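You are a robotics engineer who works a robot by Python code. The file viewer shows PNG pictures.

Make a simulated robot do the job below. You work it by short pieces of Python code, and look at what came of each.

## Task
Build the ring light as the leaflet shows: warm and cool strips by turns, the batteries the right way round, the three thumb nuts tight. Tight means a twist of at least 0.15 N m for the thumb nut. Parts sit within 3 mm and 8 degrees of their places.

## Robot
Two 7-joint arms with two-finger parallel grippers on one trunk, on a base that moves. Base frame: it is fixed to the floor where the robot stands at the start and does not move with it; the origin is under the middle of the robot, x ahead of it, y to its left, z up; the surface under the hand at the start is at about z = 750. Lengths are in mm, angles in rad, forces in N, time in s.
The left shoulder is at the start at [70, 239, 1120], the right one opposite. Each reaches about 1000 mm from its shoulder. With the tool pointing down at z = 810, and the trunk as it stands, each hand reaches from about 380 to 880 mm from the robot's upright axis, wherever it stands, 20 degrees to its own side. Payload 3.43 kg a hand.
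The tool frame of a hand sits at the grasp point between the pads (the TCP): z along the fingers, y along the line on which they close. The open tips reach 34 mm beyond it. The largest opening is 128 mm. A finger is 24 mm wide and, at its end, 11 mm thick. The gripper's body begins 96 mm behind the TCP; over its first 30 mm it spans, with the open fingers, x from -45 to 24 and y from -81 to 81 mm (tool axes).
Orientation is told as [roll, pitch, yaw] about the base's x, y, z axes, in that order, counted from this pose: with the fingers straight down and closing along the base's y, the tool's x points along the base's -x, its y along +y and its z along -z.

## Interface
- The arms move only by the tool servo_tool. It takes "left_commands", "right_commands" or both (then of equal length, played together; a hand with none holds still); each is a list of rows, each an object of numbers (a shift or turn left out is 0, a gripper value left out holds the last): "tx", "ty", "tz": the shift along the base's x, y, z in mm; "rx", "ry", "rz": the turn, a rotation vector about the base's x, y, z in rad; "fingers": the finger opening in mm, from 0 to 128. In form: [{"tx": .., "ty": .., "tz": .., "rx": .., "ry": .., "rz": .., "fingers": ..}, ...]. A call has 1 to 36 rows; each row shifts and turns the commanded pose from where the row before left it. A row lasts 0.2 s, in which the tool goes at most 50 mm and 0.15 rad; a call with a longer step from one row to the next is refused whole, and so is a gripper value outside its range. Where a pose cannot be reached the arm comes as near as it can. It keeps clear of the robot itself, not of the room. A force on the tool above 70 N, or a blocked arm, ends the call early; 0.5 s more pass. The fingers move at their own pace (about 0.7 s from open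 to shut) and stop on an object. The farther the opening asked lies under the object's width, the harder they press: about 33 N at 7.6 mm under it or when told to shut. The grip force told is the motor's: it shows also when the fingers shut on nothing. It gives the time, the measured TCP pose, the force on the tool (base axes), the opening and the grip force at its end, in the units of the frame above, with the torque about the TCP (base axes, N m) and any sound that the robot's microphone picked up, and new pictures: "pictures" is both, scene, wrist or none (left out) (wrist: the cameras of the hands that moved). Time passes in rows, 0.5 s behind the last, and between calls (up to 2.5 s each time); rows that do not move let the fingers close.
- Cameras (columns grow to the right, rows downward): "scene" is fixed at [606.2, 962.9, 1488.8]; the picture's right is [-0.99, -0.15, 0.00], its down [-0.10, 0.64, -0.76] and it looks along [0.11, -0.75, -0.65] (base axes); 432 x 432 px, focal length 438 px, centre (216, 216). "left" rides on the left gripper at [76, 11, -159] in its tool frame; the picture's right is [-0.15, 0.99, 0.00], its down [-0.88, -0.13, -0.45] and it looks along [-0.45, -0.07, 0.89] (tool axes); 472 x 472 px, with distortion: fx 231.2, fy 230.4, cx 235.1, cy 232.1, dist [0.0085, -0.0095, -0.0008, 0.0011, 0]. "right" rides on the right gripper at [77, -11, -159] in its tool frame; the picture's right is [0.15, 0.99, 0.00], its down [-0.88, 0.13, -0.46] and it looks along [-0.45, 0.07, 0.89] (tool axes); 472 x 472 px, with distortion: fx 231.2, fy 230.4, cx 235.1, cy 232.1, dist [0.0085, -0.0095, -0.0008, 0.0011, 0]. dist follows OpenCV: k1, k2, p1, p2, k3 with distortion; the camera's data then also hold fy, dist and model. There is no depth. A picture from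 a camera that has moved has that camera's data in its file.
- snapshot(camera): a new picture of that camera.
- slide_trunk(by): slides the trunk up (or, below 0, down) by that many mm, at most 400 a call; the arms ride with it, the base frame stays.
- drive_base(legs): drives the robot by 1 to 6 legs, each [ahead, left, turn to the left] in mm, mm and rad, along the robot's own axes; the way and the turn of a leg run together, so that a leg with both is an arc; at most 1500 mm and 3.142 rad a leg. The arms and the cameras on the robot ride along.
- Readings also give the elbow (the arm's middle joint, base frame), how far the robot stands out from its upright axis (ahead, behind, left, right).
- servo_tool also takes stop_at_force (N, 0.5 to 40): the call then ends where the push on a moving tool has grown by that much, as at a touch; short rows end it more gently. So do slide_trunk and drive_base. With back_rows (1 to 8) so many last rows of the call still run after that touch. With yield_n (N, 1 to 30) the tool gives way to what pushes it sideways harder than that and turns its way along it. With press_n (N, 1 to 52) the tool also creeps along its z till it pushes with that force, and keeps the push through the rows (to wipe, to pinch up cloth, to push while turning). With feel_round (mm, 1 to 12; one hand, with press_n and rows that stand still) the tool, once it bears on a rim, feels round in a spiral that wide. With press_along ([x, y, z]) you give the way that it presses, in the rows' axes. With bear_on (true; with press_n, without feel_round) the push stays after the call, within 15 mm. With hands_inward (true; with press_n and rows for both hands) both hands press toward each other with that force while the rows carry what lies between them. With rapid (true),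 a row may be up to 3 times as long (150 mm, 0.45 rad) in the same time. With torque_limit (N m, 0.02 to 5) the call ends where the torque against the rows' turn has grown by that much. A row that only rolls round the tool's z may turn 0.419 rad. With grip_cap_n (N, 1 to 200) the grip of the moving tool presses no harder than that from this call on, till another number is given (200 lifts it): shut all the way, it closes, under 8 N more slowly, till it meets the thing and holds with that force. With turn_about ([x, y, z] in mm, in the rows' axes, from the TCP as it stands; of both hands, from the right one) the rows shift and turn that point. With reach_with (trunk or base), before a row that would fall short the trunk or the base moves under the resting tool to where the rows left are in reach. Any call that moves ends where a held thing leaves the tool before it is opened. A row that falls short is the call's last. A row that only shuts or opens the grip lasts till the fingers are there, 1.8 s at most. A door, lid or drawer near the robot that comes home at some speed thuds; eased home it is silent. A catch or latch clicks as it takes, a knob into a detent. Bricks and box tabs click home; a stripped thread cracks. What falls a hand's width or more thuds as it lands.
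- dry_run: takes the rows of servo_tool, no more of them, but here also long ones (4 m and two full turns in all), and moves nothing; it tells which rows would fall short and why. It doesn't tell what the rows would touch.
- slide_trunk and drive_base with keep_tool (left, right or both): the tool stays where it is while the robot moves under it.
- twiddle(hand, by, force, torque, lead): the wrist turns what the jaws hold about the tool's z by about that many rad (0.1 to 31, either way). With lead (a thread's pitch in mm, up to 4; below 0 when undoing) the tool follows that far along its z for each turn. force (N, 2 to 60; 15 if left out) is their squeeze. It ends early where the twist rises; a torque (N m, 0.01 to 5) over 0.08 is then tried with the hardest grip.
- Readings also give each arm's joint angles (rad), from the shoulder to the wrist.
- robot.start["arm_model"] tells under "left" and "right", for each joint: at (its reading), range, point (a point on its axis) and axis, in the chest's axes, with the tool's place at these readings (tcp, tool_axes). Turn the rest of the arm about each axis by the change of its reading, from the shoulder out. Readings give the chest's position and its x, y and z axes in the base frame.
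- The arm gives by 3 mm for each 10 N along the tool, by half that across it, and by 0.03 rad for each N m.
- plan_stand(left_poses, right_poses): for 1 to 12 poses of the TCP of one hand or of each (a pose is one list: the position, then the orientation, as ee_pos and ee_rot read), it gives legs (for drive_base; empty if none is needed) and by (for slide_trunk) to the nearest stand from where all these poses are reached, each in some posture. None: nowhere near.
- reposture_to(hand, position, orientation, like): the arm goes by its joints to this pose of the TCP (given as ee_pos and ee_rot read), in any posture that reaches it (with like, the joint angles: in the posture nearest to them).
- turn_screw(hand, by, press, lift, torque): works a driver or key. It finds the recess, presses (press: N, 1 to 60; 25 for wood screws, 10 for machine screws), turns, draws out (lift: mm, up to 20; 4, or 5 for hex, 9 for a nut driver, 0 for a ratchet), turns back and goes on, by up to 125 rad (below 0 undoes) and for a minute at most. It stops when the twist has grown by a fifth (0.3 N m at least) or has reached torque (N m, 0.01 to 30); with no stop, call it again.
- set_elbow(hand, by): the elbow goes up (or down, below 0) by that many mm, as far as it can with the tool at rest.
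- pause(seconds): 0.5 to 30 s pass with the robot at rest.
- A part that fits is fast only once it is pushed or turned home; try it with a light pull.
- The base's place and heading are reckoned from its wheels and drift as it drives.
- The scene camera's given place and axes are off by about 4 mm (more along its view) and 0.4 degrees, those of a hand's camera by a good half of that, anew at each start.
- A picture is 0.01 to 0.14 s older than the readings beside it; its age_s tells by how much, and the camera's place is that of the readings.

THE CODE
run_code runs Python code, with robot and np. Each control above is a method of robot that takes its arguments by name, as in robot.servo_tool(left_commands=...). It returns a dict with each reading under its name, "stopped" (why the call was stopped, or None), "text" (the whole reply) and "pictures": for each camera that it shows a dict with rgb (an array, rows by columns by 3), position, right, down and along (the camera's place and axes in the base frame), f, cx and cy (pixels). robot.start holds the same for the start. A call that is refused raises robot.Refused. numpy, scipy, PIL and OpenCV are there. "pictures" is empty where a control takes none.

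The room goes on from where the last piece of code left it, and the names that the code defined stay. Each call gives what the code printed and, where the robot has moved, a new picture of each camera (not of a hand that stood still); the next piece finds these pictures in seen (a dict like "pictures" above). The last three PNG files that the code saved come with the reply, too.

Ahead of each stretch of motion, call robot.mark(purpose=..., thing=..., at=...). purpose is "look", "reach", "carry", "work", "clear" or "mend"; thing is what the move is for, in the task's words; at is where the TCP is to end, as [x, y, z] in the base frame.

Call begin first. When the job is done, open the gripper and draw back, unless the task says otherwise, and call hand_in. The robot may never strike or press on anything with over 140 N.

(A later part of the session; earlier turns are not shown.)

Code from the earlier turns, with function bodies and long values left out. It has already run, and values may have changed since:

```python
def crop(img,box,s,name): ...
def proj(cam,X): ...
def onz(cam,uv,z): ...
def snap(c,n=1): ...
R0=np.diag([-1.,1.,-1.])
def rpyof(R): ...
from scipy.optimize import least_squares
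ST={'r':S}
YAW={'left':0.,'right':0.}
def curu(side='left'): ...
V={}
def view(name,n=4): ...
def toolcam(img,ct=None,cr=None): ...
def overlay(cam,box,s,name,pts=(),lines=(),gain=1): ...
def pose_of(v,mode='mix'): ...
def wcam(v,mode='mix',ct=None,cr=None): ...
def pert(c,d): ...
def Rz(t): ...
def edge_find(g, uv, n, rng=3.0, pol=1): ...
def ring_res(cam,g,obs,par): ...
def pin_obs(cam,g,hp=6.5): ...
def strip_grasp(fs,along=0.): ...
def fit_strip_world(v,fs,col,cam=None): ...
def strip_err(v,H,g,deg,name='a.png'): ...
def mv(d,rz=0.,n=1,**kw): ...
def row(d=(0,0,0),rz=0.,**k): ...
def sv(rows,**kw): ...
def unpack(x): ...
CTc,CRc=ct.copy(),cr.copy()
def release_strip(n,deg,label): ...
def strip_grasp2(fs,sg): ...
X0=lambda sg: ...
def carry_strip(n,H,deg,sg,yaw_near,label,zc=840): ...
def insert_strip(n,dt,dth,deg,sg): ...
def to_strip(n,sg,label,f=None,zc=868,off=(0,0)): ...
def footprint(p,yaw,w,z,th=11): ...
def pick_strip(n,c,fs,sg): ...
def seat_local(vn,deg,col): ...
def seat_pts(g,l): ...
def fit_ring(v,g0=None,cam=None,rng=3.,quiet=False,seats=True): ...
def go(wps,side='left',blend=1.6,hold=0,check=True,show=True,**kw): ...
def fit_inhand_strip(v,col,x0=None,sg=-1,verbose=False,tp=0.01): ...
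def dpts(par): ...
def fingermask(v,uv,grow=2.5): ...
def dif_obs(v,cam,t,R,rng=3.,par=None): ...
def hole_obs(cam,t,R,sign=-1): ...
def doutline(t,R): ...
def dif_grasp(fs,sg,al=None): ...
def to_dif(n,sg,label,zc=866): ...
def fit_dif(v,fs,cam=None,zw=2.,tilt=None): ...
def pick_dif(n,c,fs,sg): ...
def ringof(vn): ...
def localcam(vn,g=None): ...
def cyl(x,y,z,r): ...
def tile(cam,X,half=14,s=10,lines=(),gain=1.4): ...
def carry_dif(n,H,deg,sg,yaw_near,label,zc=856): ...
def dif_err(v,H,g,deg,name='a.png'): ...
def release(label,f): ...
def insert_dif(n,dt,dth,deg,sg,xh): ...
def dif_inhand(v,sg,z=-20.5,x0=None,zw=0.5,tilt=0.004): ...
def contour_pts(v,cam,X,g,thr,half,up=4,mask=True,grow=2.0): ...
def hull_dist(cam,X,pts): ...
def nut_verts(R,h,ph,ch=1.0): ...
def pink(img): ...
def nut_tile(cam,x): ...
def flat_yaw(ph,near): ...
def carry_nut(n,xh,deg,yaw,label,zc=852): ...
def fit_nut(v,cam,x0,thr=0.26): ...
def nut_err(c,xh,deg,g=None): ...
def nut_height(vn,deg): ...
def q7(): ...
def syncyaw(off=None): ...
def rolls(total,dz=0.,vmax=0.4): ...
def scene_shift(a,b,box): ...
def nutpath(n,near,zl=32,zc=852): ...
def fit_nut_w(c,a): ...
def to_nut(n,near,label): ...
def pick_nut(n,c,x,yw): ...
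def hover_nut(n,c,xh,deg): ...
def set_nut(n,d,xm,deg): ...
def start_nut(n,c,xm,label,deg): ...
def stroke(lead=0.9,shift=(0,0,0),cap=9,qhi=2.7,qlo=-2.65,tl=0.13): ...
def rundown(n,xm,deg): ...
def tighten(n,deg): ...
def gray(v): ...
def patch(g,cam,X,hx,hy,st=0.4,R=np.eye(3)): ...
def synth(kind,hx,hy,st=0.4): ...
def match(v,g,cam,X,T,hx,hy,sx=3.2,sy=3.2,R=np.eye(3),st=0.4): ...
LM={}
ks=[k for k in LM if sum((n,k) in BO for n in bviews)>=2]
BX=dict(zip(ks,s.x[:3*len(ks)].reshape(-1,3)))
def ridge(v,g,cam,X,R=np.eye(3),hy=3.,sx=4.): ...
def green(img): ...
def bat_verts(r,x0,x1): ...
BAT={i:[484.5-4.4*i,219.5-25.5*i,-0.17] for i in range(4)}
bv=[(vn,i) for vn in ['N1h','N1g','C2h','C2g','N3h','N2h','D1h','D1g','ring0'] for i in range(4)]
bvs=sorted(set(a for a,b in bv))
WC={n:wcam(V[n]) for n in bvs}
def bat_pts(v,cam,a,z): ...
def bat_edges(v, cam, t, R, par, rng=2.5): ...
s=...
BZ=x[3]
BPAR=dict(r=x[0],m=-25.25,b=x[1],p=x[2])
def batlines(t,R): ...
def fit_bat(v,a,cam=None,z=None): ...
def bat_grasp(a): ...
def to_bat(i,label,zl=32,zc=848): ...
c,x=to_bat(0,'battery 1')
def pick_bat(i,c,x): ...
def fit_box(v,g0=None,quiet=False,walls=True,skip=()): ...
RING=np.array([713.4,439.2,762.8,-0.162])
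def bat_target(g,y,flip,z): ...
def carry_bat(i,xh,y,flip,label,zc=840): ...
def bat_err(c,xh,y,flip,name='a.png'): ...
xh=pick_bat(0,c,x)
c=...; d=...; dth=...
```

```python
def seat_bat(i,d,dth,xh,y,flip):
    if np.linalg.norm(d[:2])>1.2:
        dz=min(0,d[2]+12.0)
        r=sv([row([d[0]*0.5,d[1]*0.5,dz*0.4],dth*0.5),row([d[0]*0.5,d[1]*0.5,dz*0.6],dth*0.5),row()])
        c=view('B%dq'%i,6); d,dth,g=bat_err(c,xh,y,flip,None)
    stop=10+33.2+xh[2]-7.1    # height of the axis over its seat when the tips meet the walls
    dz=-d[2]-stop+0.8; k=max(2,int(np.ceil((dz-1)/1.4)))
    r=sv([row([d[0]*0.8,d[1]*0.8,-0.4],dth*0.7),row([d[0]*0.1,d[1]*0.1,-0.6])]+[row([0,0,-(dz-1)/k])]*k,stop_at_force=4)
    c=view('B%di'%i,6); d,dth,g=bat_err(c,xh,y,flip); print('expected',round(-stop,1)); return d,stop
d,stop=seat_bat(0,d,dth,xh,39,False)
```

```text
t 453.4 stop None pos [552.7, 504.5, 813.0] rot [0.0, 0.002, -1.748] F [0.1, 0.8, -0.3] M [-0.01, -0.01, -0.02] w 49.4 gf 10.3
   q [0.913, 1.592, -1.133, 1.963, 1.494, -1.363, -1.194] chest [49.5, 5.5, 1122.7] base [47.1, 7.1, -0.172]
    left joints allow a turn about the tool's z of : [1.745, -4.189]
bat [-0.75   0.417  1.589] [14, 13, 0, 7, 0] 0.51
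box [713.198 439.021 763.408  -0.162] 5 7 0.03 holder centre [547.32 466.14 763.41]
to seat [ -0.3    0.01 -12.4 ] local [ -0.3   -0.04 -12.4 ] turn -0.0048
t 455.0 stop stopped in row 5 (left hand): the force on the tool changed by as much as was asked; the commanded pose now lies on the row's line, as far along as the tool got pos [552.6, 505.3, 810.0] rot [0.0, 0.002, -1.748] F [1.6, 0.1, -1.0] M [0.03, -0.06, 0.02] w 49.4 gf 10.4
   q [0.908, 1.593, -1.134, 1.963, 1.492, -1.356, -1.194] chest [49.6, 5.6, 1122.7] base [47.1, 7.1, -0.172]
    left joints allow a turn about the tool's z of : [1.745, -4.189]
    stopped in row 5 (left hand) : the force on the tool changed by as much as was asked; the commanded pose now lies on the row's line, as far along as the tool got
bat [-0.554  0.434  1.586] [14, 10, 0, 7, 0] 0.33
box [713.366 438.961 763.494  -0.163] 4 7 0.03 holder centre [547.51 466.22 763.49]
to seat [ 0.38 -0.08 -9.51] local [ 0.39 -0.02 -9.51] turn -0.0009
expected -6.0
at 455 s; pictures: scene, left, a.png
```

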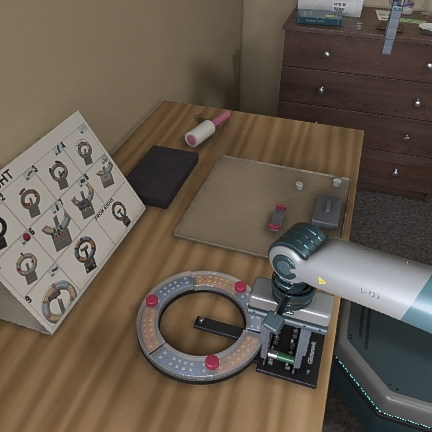

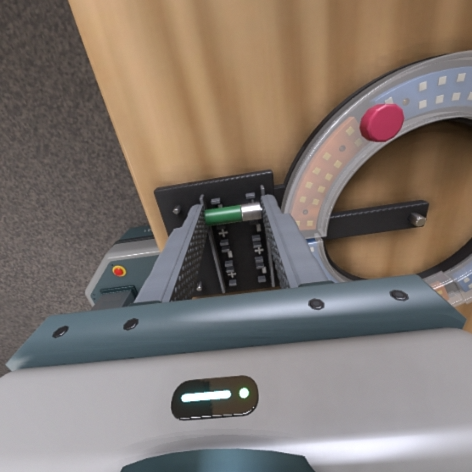

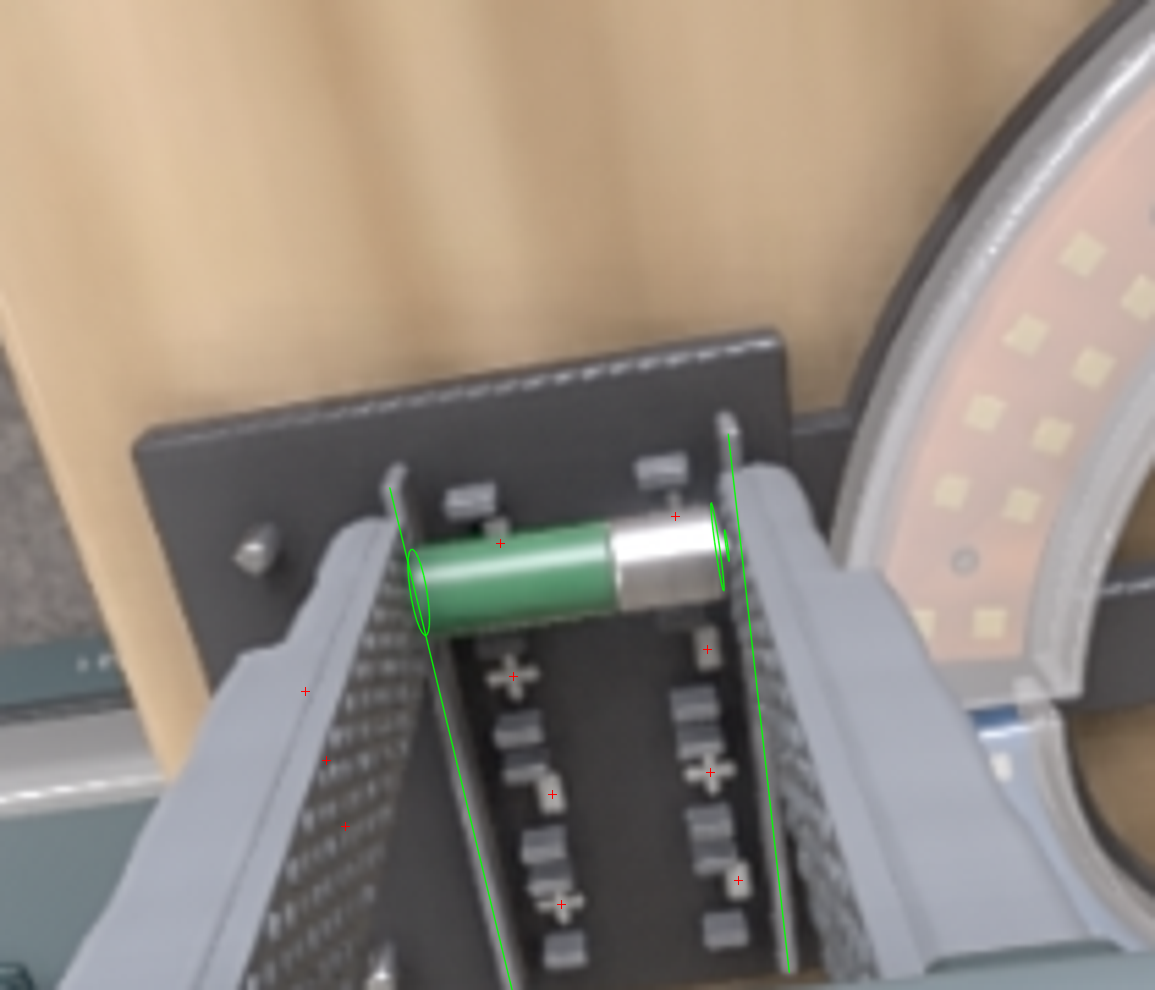

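```python
u=np.array([np.cos(RING[3]),np.sin(RING[3]),0])
r=sv([row(0.9*u),row([0,0,-0.8]),row([0,0,-1.2]),row([0,0,-1.2]),row([0,0,-1.0]),row([0,0,-0.7])],stop_at_force=4)
c=view('B0j',6); d,dth,g=bat_err(c,xh,39,False)
```

```text
t 456.4 stop None pos [553.6, 504.6, 807.2] rot [0.0, 0.002, -1.748] F [0.5, 0.7, 2.1] M [0.03, -0.04, -0.01] w 49.4 gf 9.7
   q [0.904, 1.59, -1.136, 1.958, 1.489, -1.349, -1.194] chest [49.3, 5.3, 1122.8] base [47.0, 7.1, -0.172]
    left joints allow a turn about the tool's z of : [1.745, -4.189]
bat [-0.51   0.393  1.583] [14, 10, 0, 7, 0] 0.31
box [713.513 438.373 762.988  -0.163] 5 7 0.03 holder centre [547.67 465.72 762.99]
to seat [-0.03  0.04 -6.85] local [-0.03  0.03 -6.85] turn 0.0005
at 456 s; pictures: scene, a.png
```

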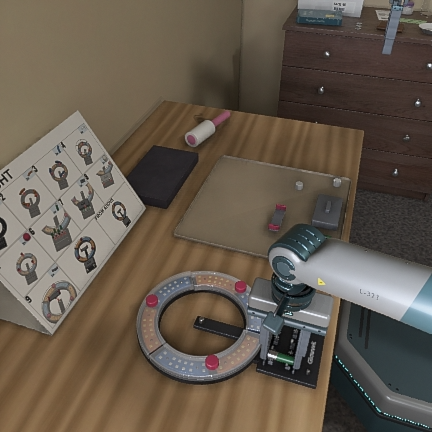

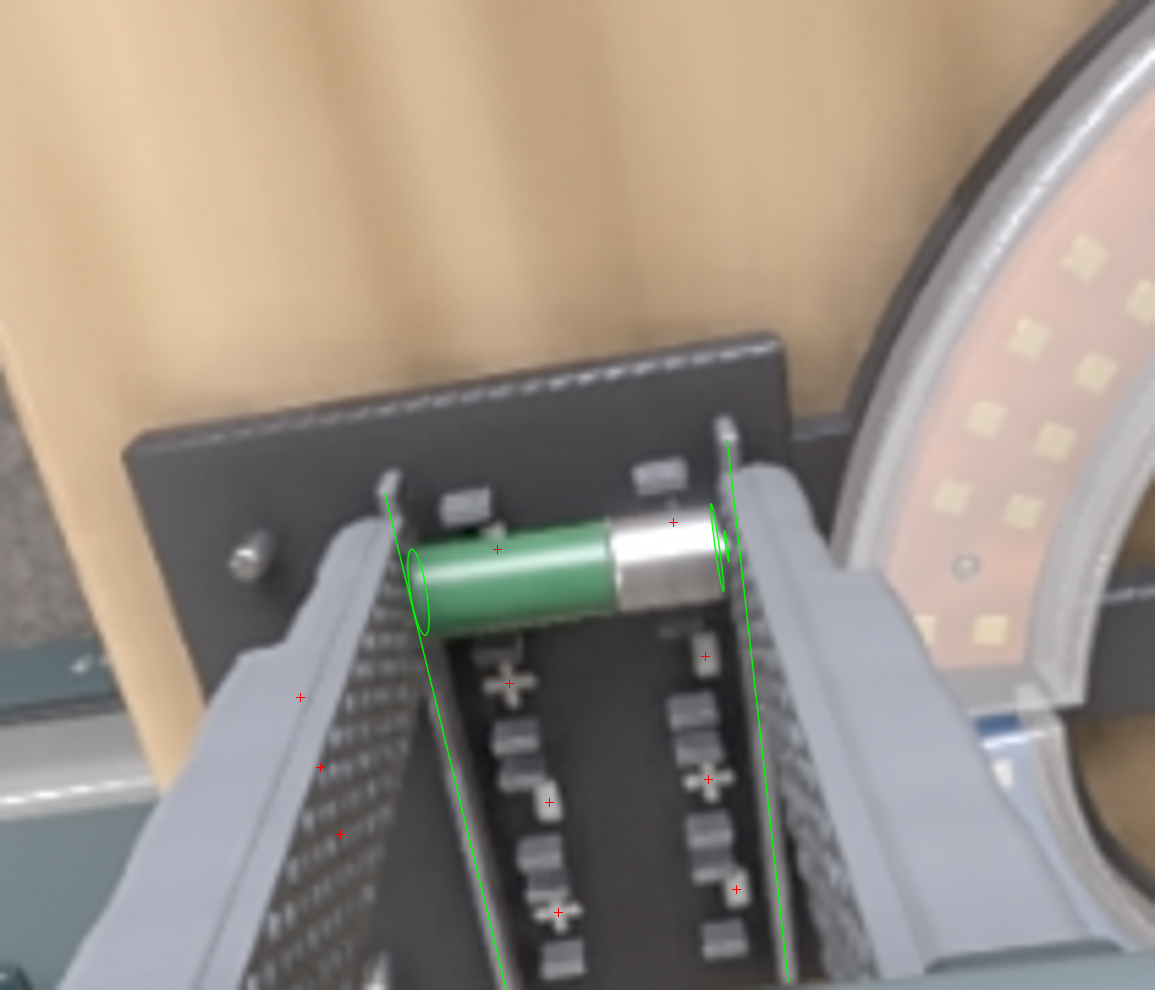

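```python
def bat_seated(c,y,flip,g=None,name=None):
    g=fit_box(c,quiet=True) if g is None else g; cam=wcam(c); t,th=bat_target(g,y,flip,7.1); a=np.r_[(t+Rz(th)@[0.4,0,0])[:2],th]
    x=fit_bat(c,a,cam,t[2]-0.6); l=Rz(g[3]).T@np.r_[x[:2]-a[:2],0]; print('slot',y,'off (along, across, angle)',np.round(l[:2],2),round(x[2]-th,3))
    return batlines(np.r_[a[:2],t[2]],Rz(th))
def release_bat(i,y,flip,label):
    release(label,54.); r=sv([row([0,0,2.5]),row([0,0,2.5])])
    c=view('B%dr'%i,6); L=bat_seated(c,y,flip); overlay(wcam(c),(130,110,340,290),5.5,'a.png',lines=L,gain=1.5)
release('battery 1',54.)
c=view('B0r',6); L=bat_seated(c,39,False); overlay(wcam(c),(130,110,340,290),5.5,'a.png',lines=L,gain=1.5)
crop(snap('scene',4)['rgb'],(255,320,325,390),10,'b.png')
```

```text
t 457.0 stop None pos [553.5, 504.6, 807.2] rot [0.0, 0.001, -1.748] F [-0.9, 0.6, 4.6] M [-0.04, -0.01, -0.01] w 54.2 gf 0.0
   q [0.902, 1.59, -1.136, 1.958, 1.489, -1.349, -1.196] chest [49.0, 5.2, 1122.8] base [47.1, 7.1, -0.172]
    left_mean force : [0.15, 0.26, 3.63]
    right_mean force : [0.33, -0.35, -0.18]
    left joints allow a turn about the tool's z of : [1.745, -4.189]
bat [554.507 504.571  -0.164] [14, 14, 0, 7, 6] 0.46
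slot 39 off (along, across, angle) [-0.07  0.35] 0.0
at 457 s; pictures: scene, left, a.png, b.png
```

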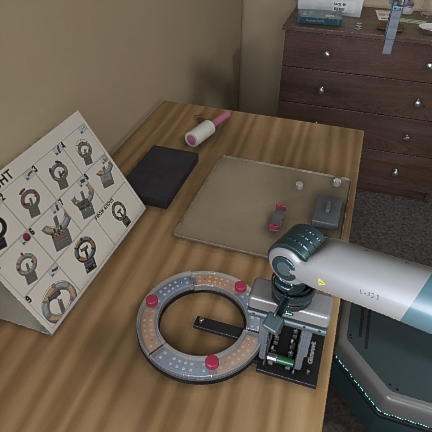

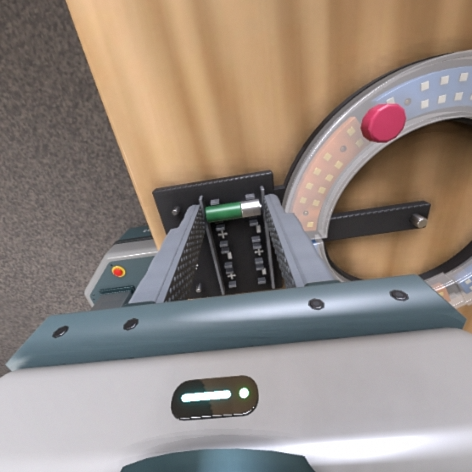

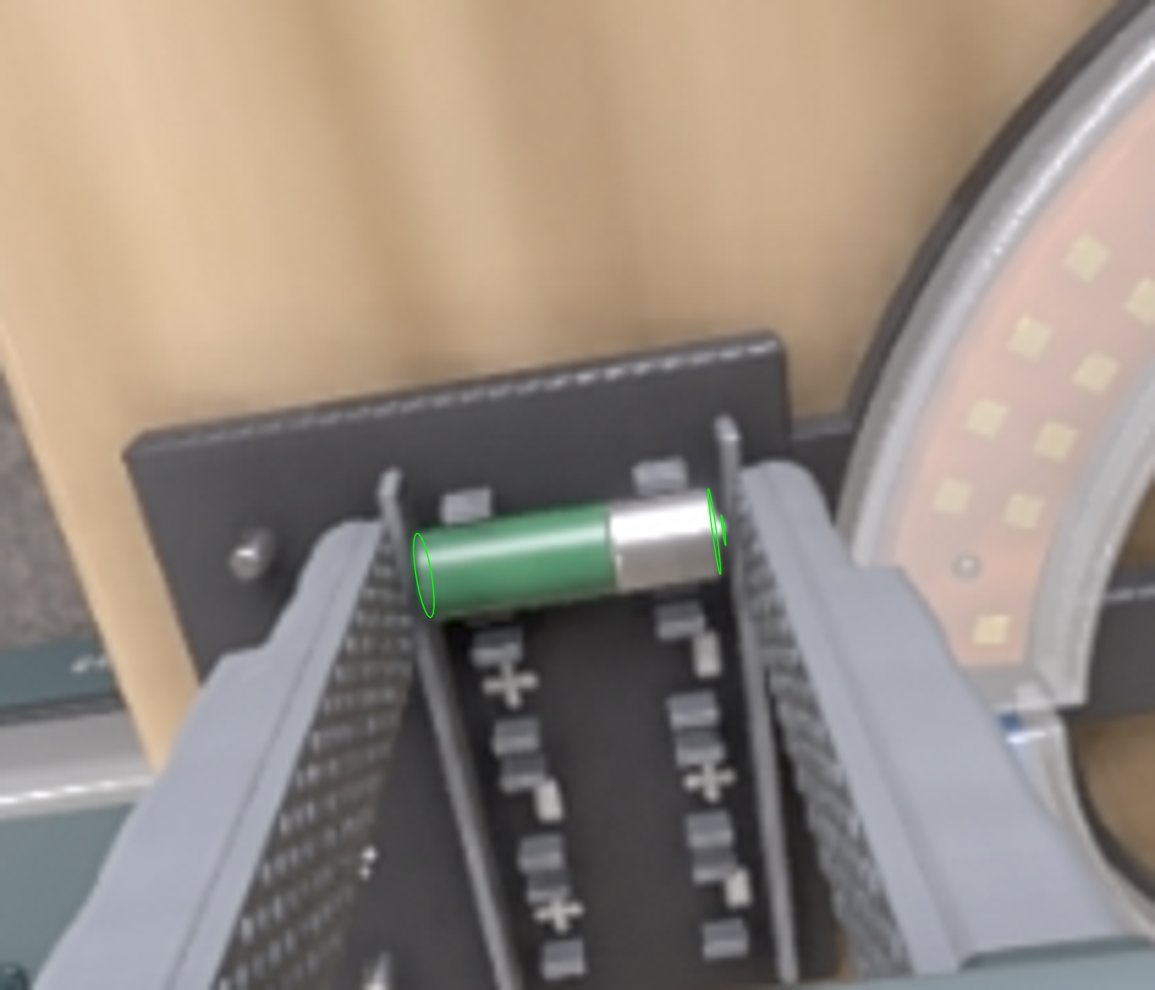

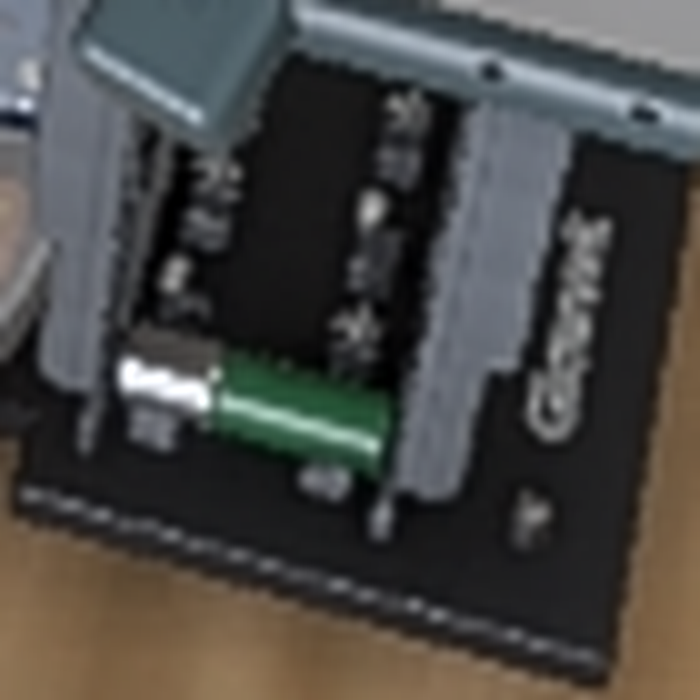

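```python
def seat_bat(i,d,dth,xh,y,flip):
    u=np.array([np.cos(RING[3]),np.sin(RING[3]),0])*(-1 if flip else 1)
    if np.linalg.norm((d+0.4*u)[:2])>1.0:
        dz=min(0,d[2]+12.0); d=d+0.4*u
        r=sv([row([d[0]*0.5,d[1]*0.5,dz*0.4],dth*0.5),row([d[0]*0.5,d[1]*0.5,dz*0.6],dth*0.5),row()])
        c=view('B%dq'%i,6); d,dth,g=bat_err(c,xh,y,flip,None)
    stop=10+33.6+xh[2]-7.1; d=d+0.4*u
    dz=-d[2]-stop+0.8; k=max(2,int(np.ceil((dz-1)/1.4)))
    r=sv([row([d[0]*0.8,d[1]*0.8,-0.4],dth*0.7),row([d[0]*0.1,d[1]*0.1,-0.6])]+[row([0,0,-(dz-1)/k])]*k,stop_at_force=4)
    c=view('B%di'%i,6); d,dth,g=bat_err(c,xh,y,flip); print('expected',round(-stop,1)); return d,stop
def do_bat(i,y,flip,label):
    c,x=to_bat(i,label,zl=24,zc=842)
    xh=pick_bat(i,c,x)
    if not 46<ST['r']['left_grip_width']<52: return xh,None,None
    c=carry_bat(i,xh,y,flip,label)
    if c is None: return xh,None,None
    d,dth,g=bat_err(c,xh,y,flip); return xh,d,dth
xh,d,dth=do_bat(1,13,True,'battery 2')
```

```text
t 459.8 stop None pos [478.4, 195.2, 811.6] rot [-0.002, 0.004, -1.747] F [-0.5, -0.3, 0.5] M [-0.02, 0.01, 0.04] w 59.5 gf 0.1
   q [1.009, 0.984, -1.15, 2.457, 1.33, -1.765, -0.19] chest [48.9, 5.7, 1120.6] base [47.0, 7.1, -0.172]
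    left joints allow a turn about the tool's z of : [2.793, -3.142]
   rows 12 err [-1.67 -0.21 -0.4 ] [-0.002   0.004  -0.0003]
bat [480.918 195.416  -0.19 ] [14, 14, 7, 7, 7] 0.2
descend [  0.98   1.02 -20.41] -0.0141
t 463.1 stop None pos [481.7, 196.1, 792.0] rot [-0.001, 0.002, -1.763] F [0.5, -0.2, 1.2] M [-0.07, -0.06, 0.02] w 49.4 gf 9.3
   q [0.969, 0.988, -1.173, 2.436, 1.271, -1.735, -0.234] chest [48.9, 5.6, 1120.6] base [47.1, 7.1, -0.172]
    left_mean force : [0.22, -0.1, 0.34]
    right_mean force : [0.03, -0.1, -0.05]
    left joints allow a turn about the tool's z of : [2.793, -3.316]
bat [-0.343  0.385  1.599] [14, 9, 0, 7, 0] 0.26
[549.66597021 479.46896551 800.19107012] 1.3810505619957705
t 470.4 stop None pos [549.7, 479.9, 813.8] rot [0.003, 0.002, 1.378] F [-0.1, 0.2, -0.5] M [0.02, 0.02, 0.01] w 49.4 gf 9.7
   q [0.773, 1.571, -0.976, 2.016, 1.484, -1.388, 2.002] chest [49.0, 6.1, 1122.4] base [47.1, 7.1, -0.172]
    left joints allow a turn about the tool's z of : [4.887, -0.873]
   rows 32 err [ 0.03  0.43 -1.39] [ 0.003   0.002  -0.0031]
bat [0.734 0.594 1.599] [13, 13, 0, 7, 0] 0.47
box [712.63  438.892 763.8    -0.164] 6 13 0.04 holder centre [546.8  466.29 763.8 ]
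to seat [ -0.39  -1.2  -13.25] local [ -0.19  -1.25 -13.25] turn -0.0004
at 470 s; pictures: scene, left, a.png
```

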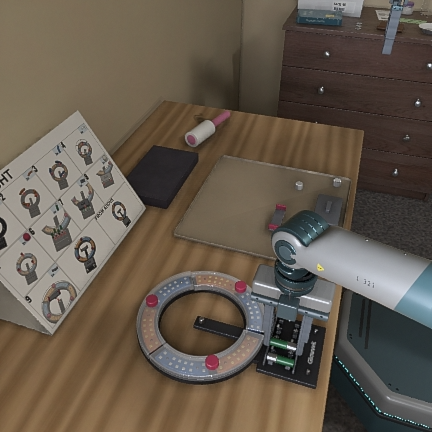

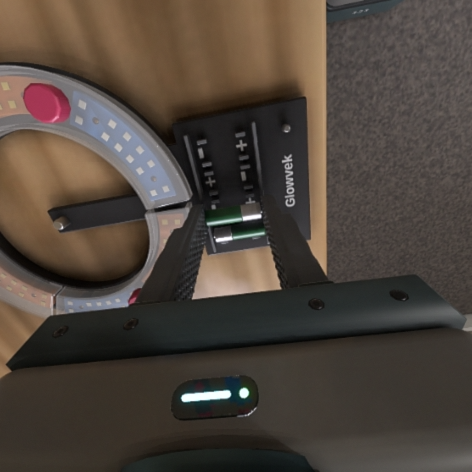

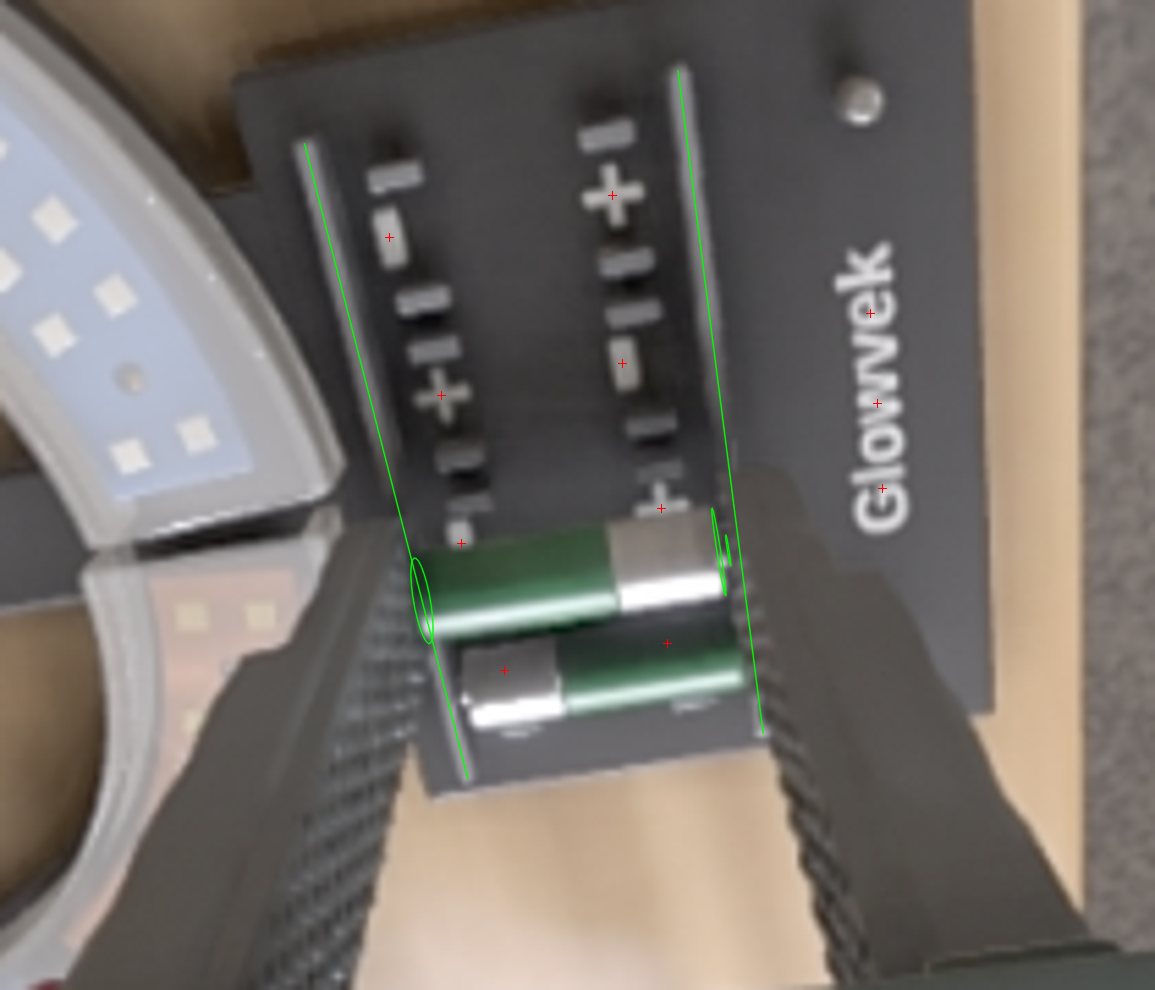

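```python
def seat_bat(i,d,dth,xh,y,flip):
    u=np.array([np.cos(RING[3]),np.sin(RING[3]),0])*(-1 if flip else 1)
    if abs((d+0.4*u)@u)>1.0 or np.linalg.norm(d[:2])>2.0:
        dz=min(0,d[2]+12.0); d=d+0.4*u
        r=sv([row([d[0]*0.5,d[1]*0.5,dz*0.4],dth*0.5),row([d[0]*0.5,d[1]*0.5,dz*0.6],dth*0.5),row()])
        c=view('B%dq'%i,6); d,dth,g=bat_err(c,xh,y,flip,None)
    stop=10+33.6+xh[2]-7.1; d=d+0.4*u
    dz=-d[2]-stop+0.8; k=max(2,int(np.ceil((dz-1)/1.4)))
    r=sv([row([d[0]*0.8,d[1]*0.8,-0.4],dth*0.7),row([d[0]*0.1,d[1]*0.1,-0.6])]+[row([0,0,-(dz-1)/k])]*k,stop_at_force=4)
    c=view('B%di'%i,6); d,dth,g=bat_err(c,xh,y,flip); print('expected',round(-stop,1)); return d,stop
def let_bat(i,y,flip,label):
    release(label,54.); c=view('B%dr'%i,6); L=bat_seated(c,y,flip); overlay(wcam(c),(130,110,340,290),5.5,'a.png',lines=L,gain=1.5)
d,stop=seat_bat(1,d*[1,0.5,1],dth,xh,13,True)
if d[2]>-stop-1.3 and d[2]>-8.3: let_bat(1,13,True,'battery 2')
```

```text
t 472.7 stop stopped in row 7 (left hand): the force on the tool changed by as much as was asked; the commanded pose now lies on the row's line, as far along as the tool got pos [548.7, 478.4, 806.8] rot [0.003, 0.002, 1.378] F [0.0, 0.4, 0.6] M [0.0, -0.01, 0.03] w 49.4 gf 9.9
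   q [0.763, 1.571, -0.984, 2.018, 1.473, -1.37, 2.007] chest [49.0, 6.1, 1122.3] base [47.1, 7.1, -0.172]
    left joints allow a turn about the tool's z of : [4.887, -0.873]
    stopped in row 7 (left hand) : the force on the tool changed by as much as was asked; the commanded pose now lies on the row's line, as far along as the tool got
bat [0.783 0.613 1.598] [13, 13, 0, 7, 0] 0.46
box [712.697 437.977 763.297  -0.165] 6 12 0.05 holder centre [546.89 465.56 763.3 ]
to seat [ 0.81 -0.54 -6.52] local [ 0.89 -0.4  -6.52] turn 0.001
expected -6.2
t 473.1 stop None pos [548.5, 478.5, 806.9] rot [0.003, 0.002, 1.378] F [0.0, 0.5, -0.5] M [0.01, -0.03, -0.03] w 54.3 gf 0.0
   q [0.763, 1.571, -0.984, 2.018, 1.475, -1.37, 2.007] chest [49.0, 6.0, 1122.4] base [47.1, 7.1, -0.172]
    left_mean force : [0.14, -0.09, 0.61]
    right_mean force : [0.1, 0.49, -0.18]
    left joints allow a turn about the tool's z of : [4.887, -0.873]
bat [548.175 479.172   2.969] [14, 14, 0, 7, 6] 0.31
slot 13 off (along, across, angle) [-0.53  0.59] -0.008
at 473 s; pictures: scene, left, a.png
```

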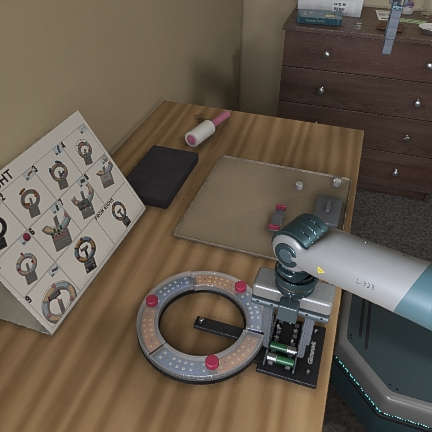

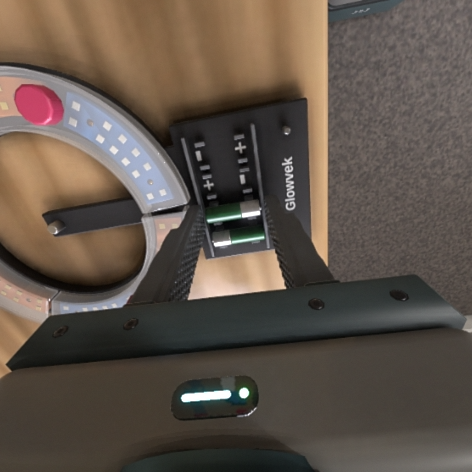

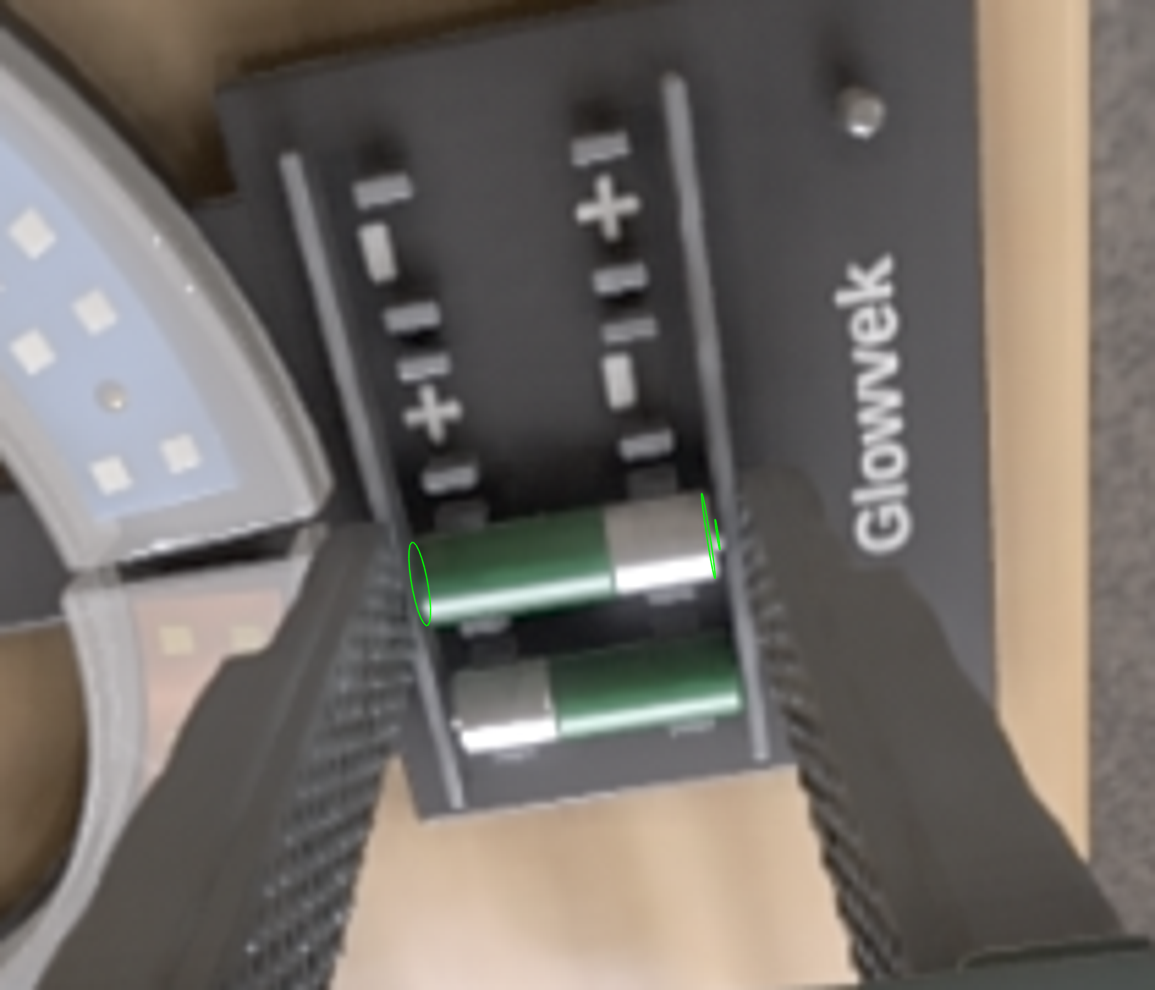

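```python
xh,d,dth=do_bat(2,-13,False,'battery 3')
```

```text
t 479.6 stop None pos [476.7, 169.9, 812.2] rot [-0.003, -0.003, -1.739] F [0.7, 0.6, 0.0] M [-0.01, 0.01, 0.02] w 59.2 gf 0.0
   q [1.025, 0.915, -1.173, 2.45, 1.325, -1.782, -0.127] chest [48.8, 6.2, 1121.1] base [47.1, 7.1, -0.172]
    left joints allow a turn about the tool's z of : [2.793, -3.142]
   rows 28 err [1.08 0.12 0.2 ] [-0.003  -0.003   0.0076]
bat [475.499 169.248  -0.179] [14, 14, 7, 7, 7] 0.28
descend [ -1.98  -0.61 -19.31] -0.01
t 482.6 stop None pos [474.8, 171.4, 791.4] rot [-0.004, 0.002, -1.751] F [0.1, -1.2, 2.6] M [-0.02, 0.03, 0.01] w 49.5 gf 10.1
   q [0.986, 0.918, -1.199, 2.445, 1.264, -1.763, -0.147] chest [48.7, 6.1, 1121.1] base [47.1, 7.1, -0.172]
    left_mean force : [-0.02, 0.0, 0.22]
    right_mean force : [0.2, 0.08, 0.12]
    left joints allow a turn about the tool's z of : [2.793, -3.142]
bat [1.272 0.374 1.568] [13, 9, 0, 7, 0] 0.19
[545.65095464 454.73078709 800.23216804] -1.730092974525358
t 485.8 stop None pos [546.7, 456.1, 816.5] rot [0.0, -0.002, -1.735] F [-1.0, 0.1, -0.1] M [0.0, -0.03, -0.01] w 49.5 gf 10.1
   q [0.888, 1.546, -1.073, 2.07, 1.468, -1.414, -1.037] chest [49.1, 5.6, 1121.9] base [47.1, 7.1, -0.172]
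    left joints allow a turn about the tool's z of : [1.92, -4.014]
   rows 15 err [1.05 1.37 1.27] [ 0.     -0.002  -0.0049]
bat [0.725 0.373 1.57 ] [13, 13, 0, 7, 0] 0.57
box [713.957 439.054 763.746  -0.164] 3 12 0.06 holder centre [548.13 466.45 763.75]
to seat [ -1.12  -0.92 -15.86] local [ -0.96  -1.09 -15.86] turn 0.0007
at 486 s; pictures: scene, left, a.png
```

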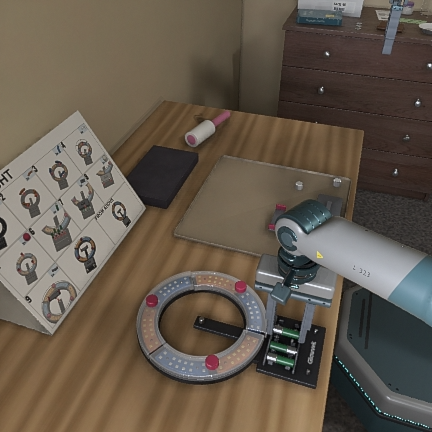

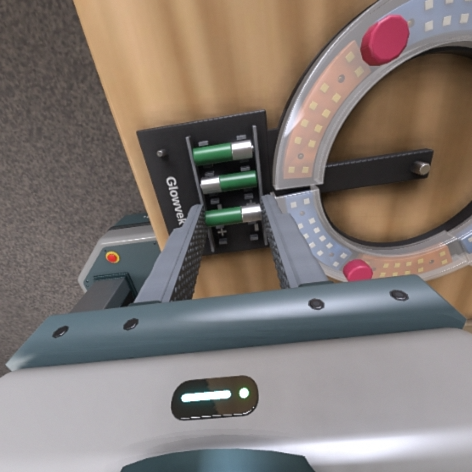

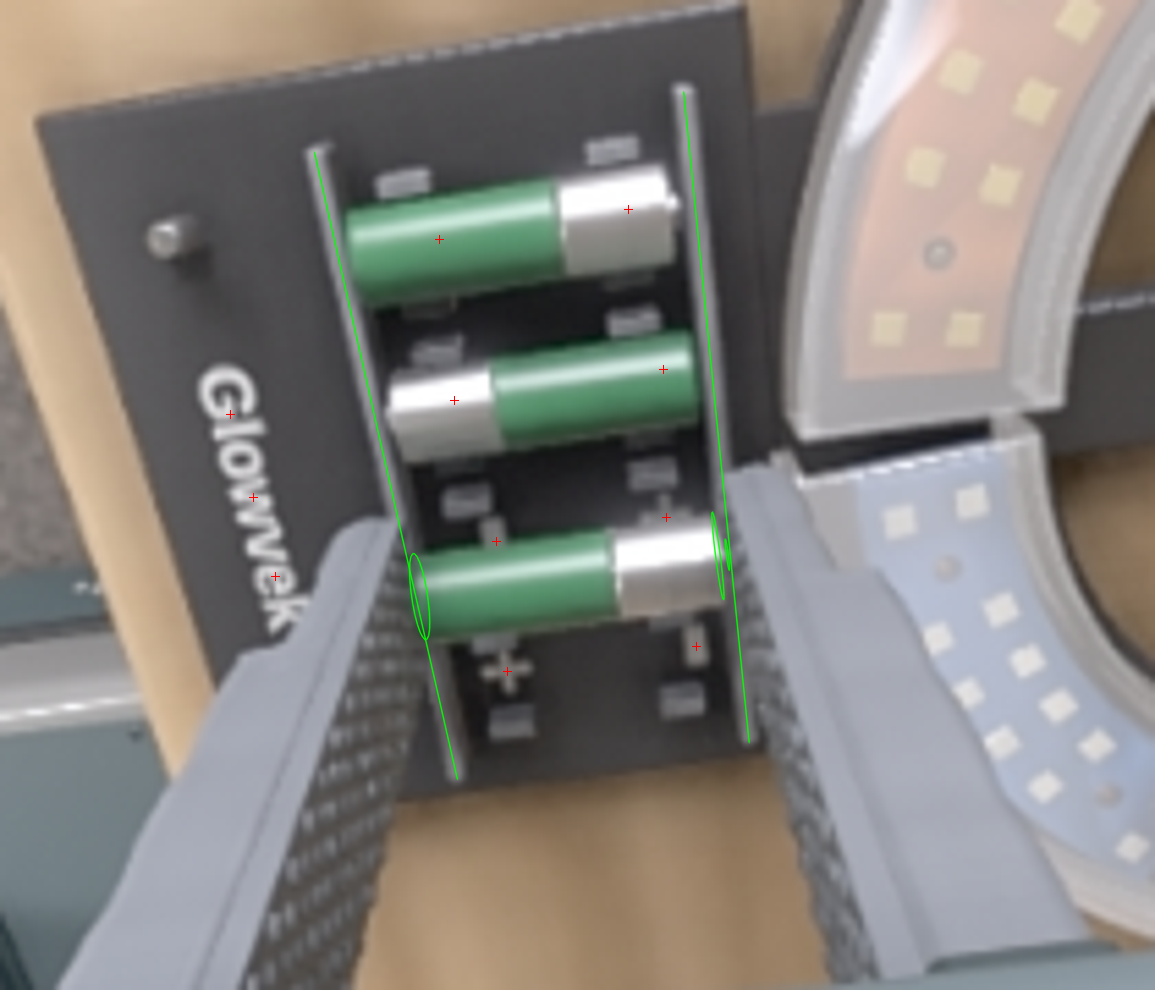

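```python
d,stop=seat_bat(2,d,dth,xh,-13,False)
if d[2]>-stop-1.3 and d[2]>-8.3: let_bat(2,-13,False,'battery 3')
```

```text
t 487.7 stop stopped in row 7 (left hand): the force on the tool changed by as much as was asked; the commanded pose now lies on the row's line, as far along as the tool got pos [546.3, 453.4, 811.3] rot [0.002, -0.001, -1.735] F [-0.7, 0.3, -0.2] M [0.01, 0.01, 0.02] w 49.5 gf 10.2
   q [0.88, 1.545, -1.077, 2.073, 1.457, -1.403, -1.03] chest [49.0, 5.6, 1121.9] base [47.1, 7.1, -0.172]
    left joints allow a turn about the tool's z of : [1.92, -4.014]
    stopped in row 7 (left hand) : the force on the tool changed by as much as was asked; the commanded pose now lies on the row's line, as far along as the tool got
bat [0.732 0.405 1.57 ] [13, 13, 0, 7, 0] 0.57
box [714.025 437.91  763.534  -0.165] 3 12 0.07 holder centre [548.21 465.44 763.53]
to seat [ -0.33   0.49 -11.84] local [ -0.41   0.43 -11.84] turn 0.0001
expected -6.2
at 488 s; pictures: scene, left, a.png
```

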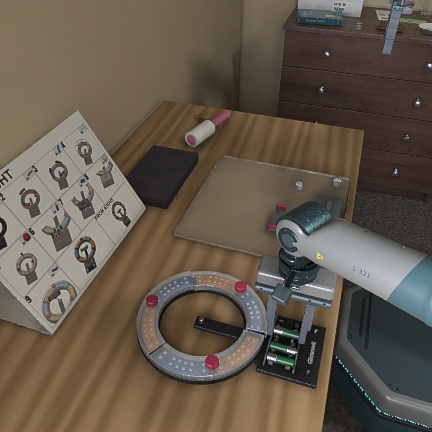

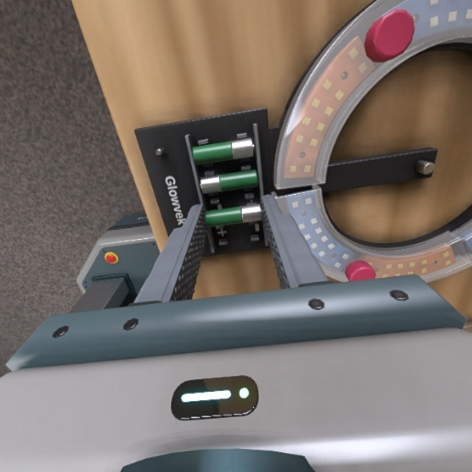

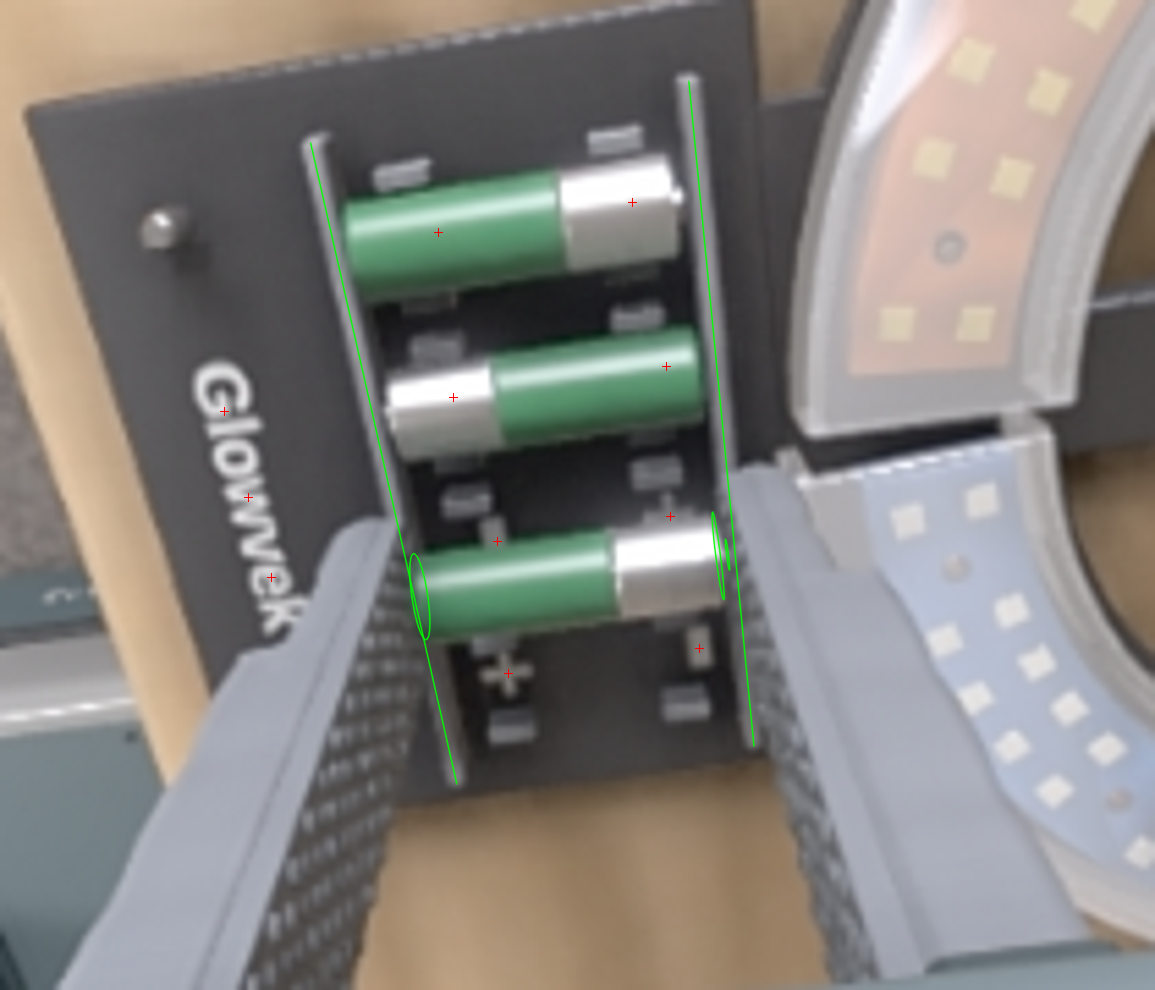

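```python
c=view('B2j',10)
g=fit_box(c); pt,Rt=pose_of(c); print(pt, Rz(g[3]).T@(pt-g[:3]), xh)
overlay(wcam(c),(240,175,310,245),14,'a.png',gain=1.3)
overlay(wcam(V['B1i']),(240,175,310,245),14,'b.png',gain=1.3)
overlay(wcam(c),(175,180,245,250),14,'c.png',gain=1.6)
c1=V['B1i']; g1=fit_box(c1); print(Rz(g1[3]).T@(pose_of(c1)[0]-g1[:3]))
c1=V['B0j']; g1=fit_box(c1); print(Rz(g1[3]).T@(pose_of(c1)[0]-g1[:3]))
c1=V['B0i']; g1=fit_box(c1); print(Rz(g1[3]).T@(pose_of(c1)[0]-g1[:3]))
```

```text
box [714.026 437.91  763.53   -0.164] 3 12 0.07 holder centre [548.22 465.43 763.53]
[546.50547355 452.89380912 812.80460429] [-167.71324758  -12.65101869   49.27410821] [  1.27181742   0.37421242 -30.33216804   1.56809297]
box [712.697 437.977 763.297  -0.165] 6 12 0.05 holder centre [546.89 465.56 763.3 ]
[-168.72960155   12.63830366   43.90941415]
box [713.513 438.373 762.988  -0.163] 5 7 0.03 holder centre [547.67 465.72 762.99]
[-168.0499207    38.41859435   44.00484697]
box [713.366 438.961 763.494  -0.163] 4 7 0.03 holder centre [547.51 466.22 763.49]
[-168.51255533   38.39015963   46.66185889]
at 488 s; pictures: a.png, b.png, c.png
```

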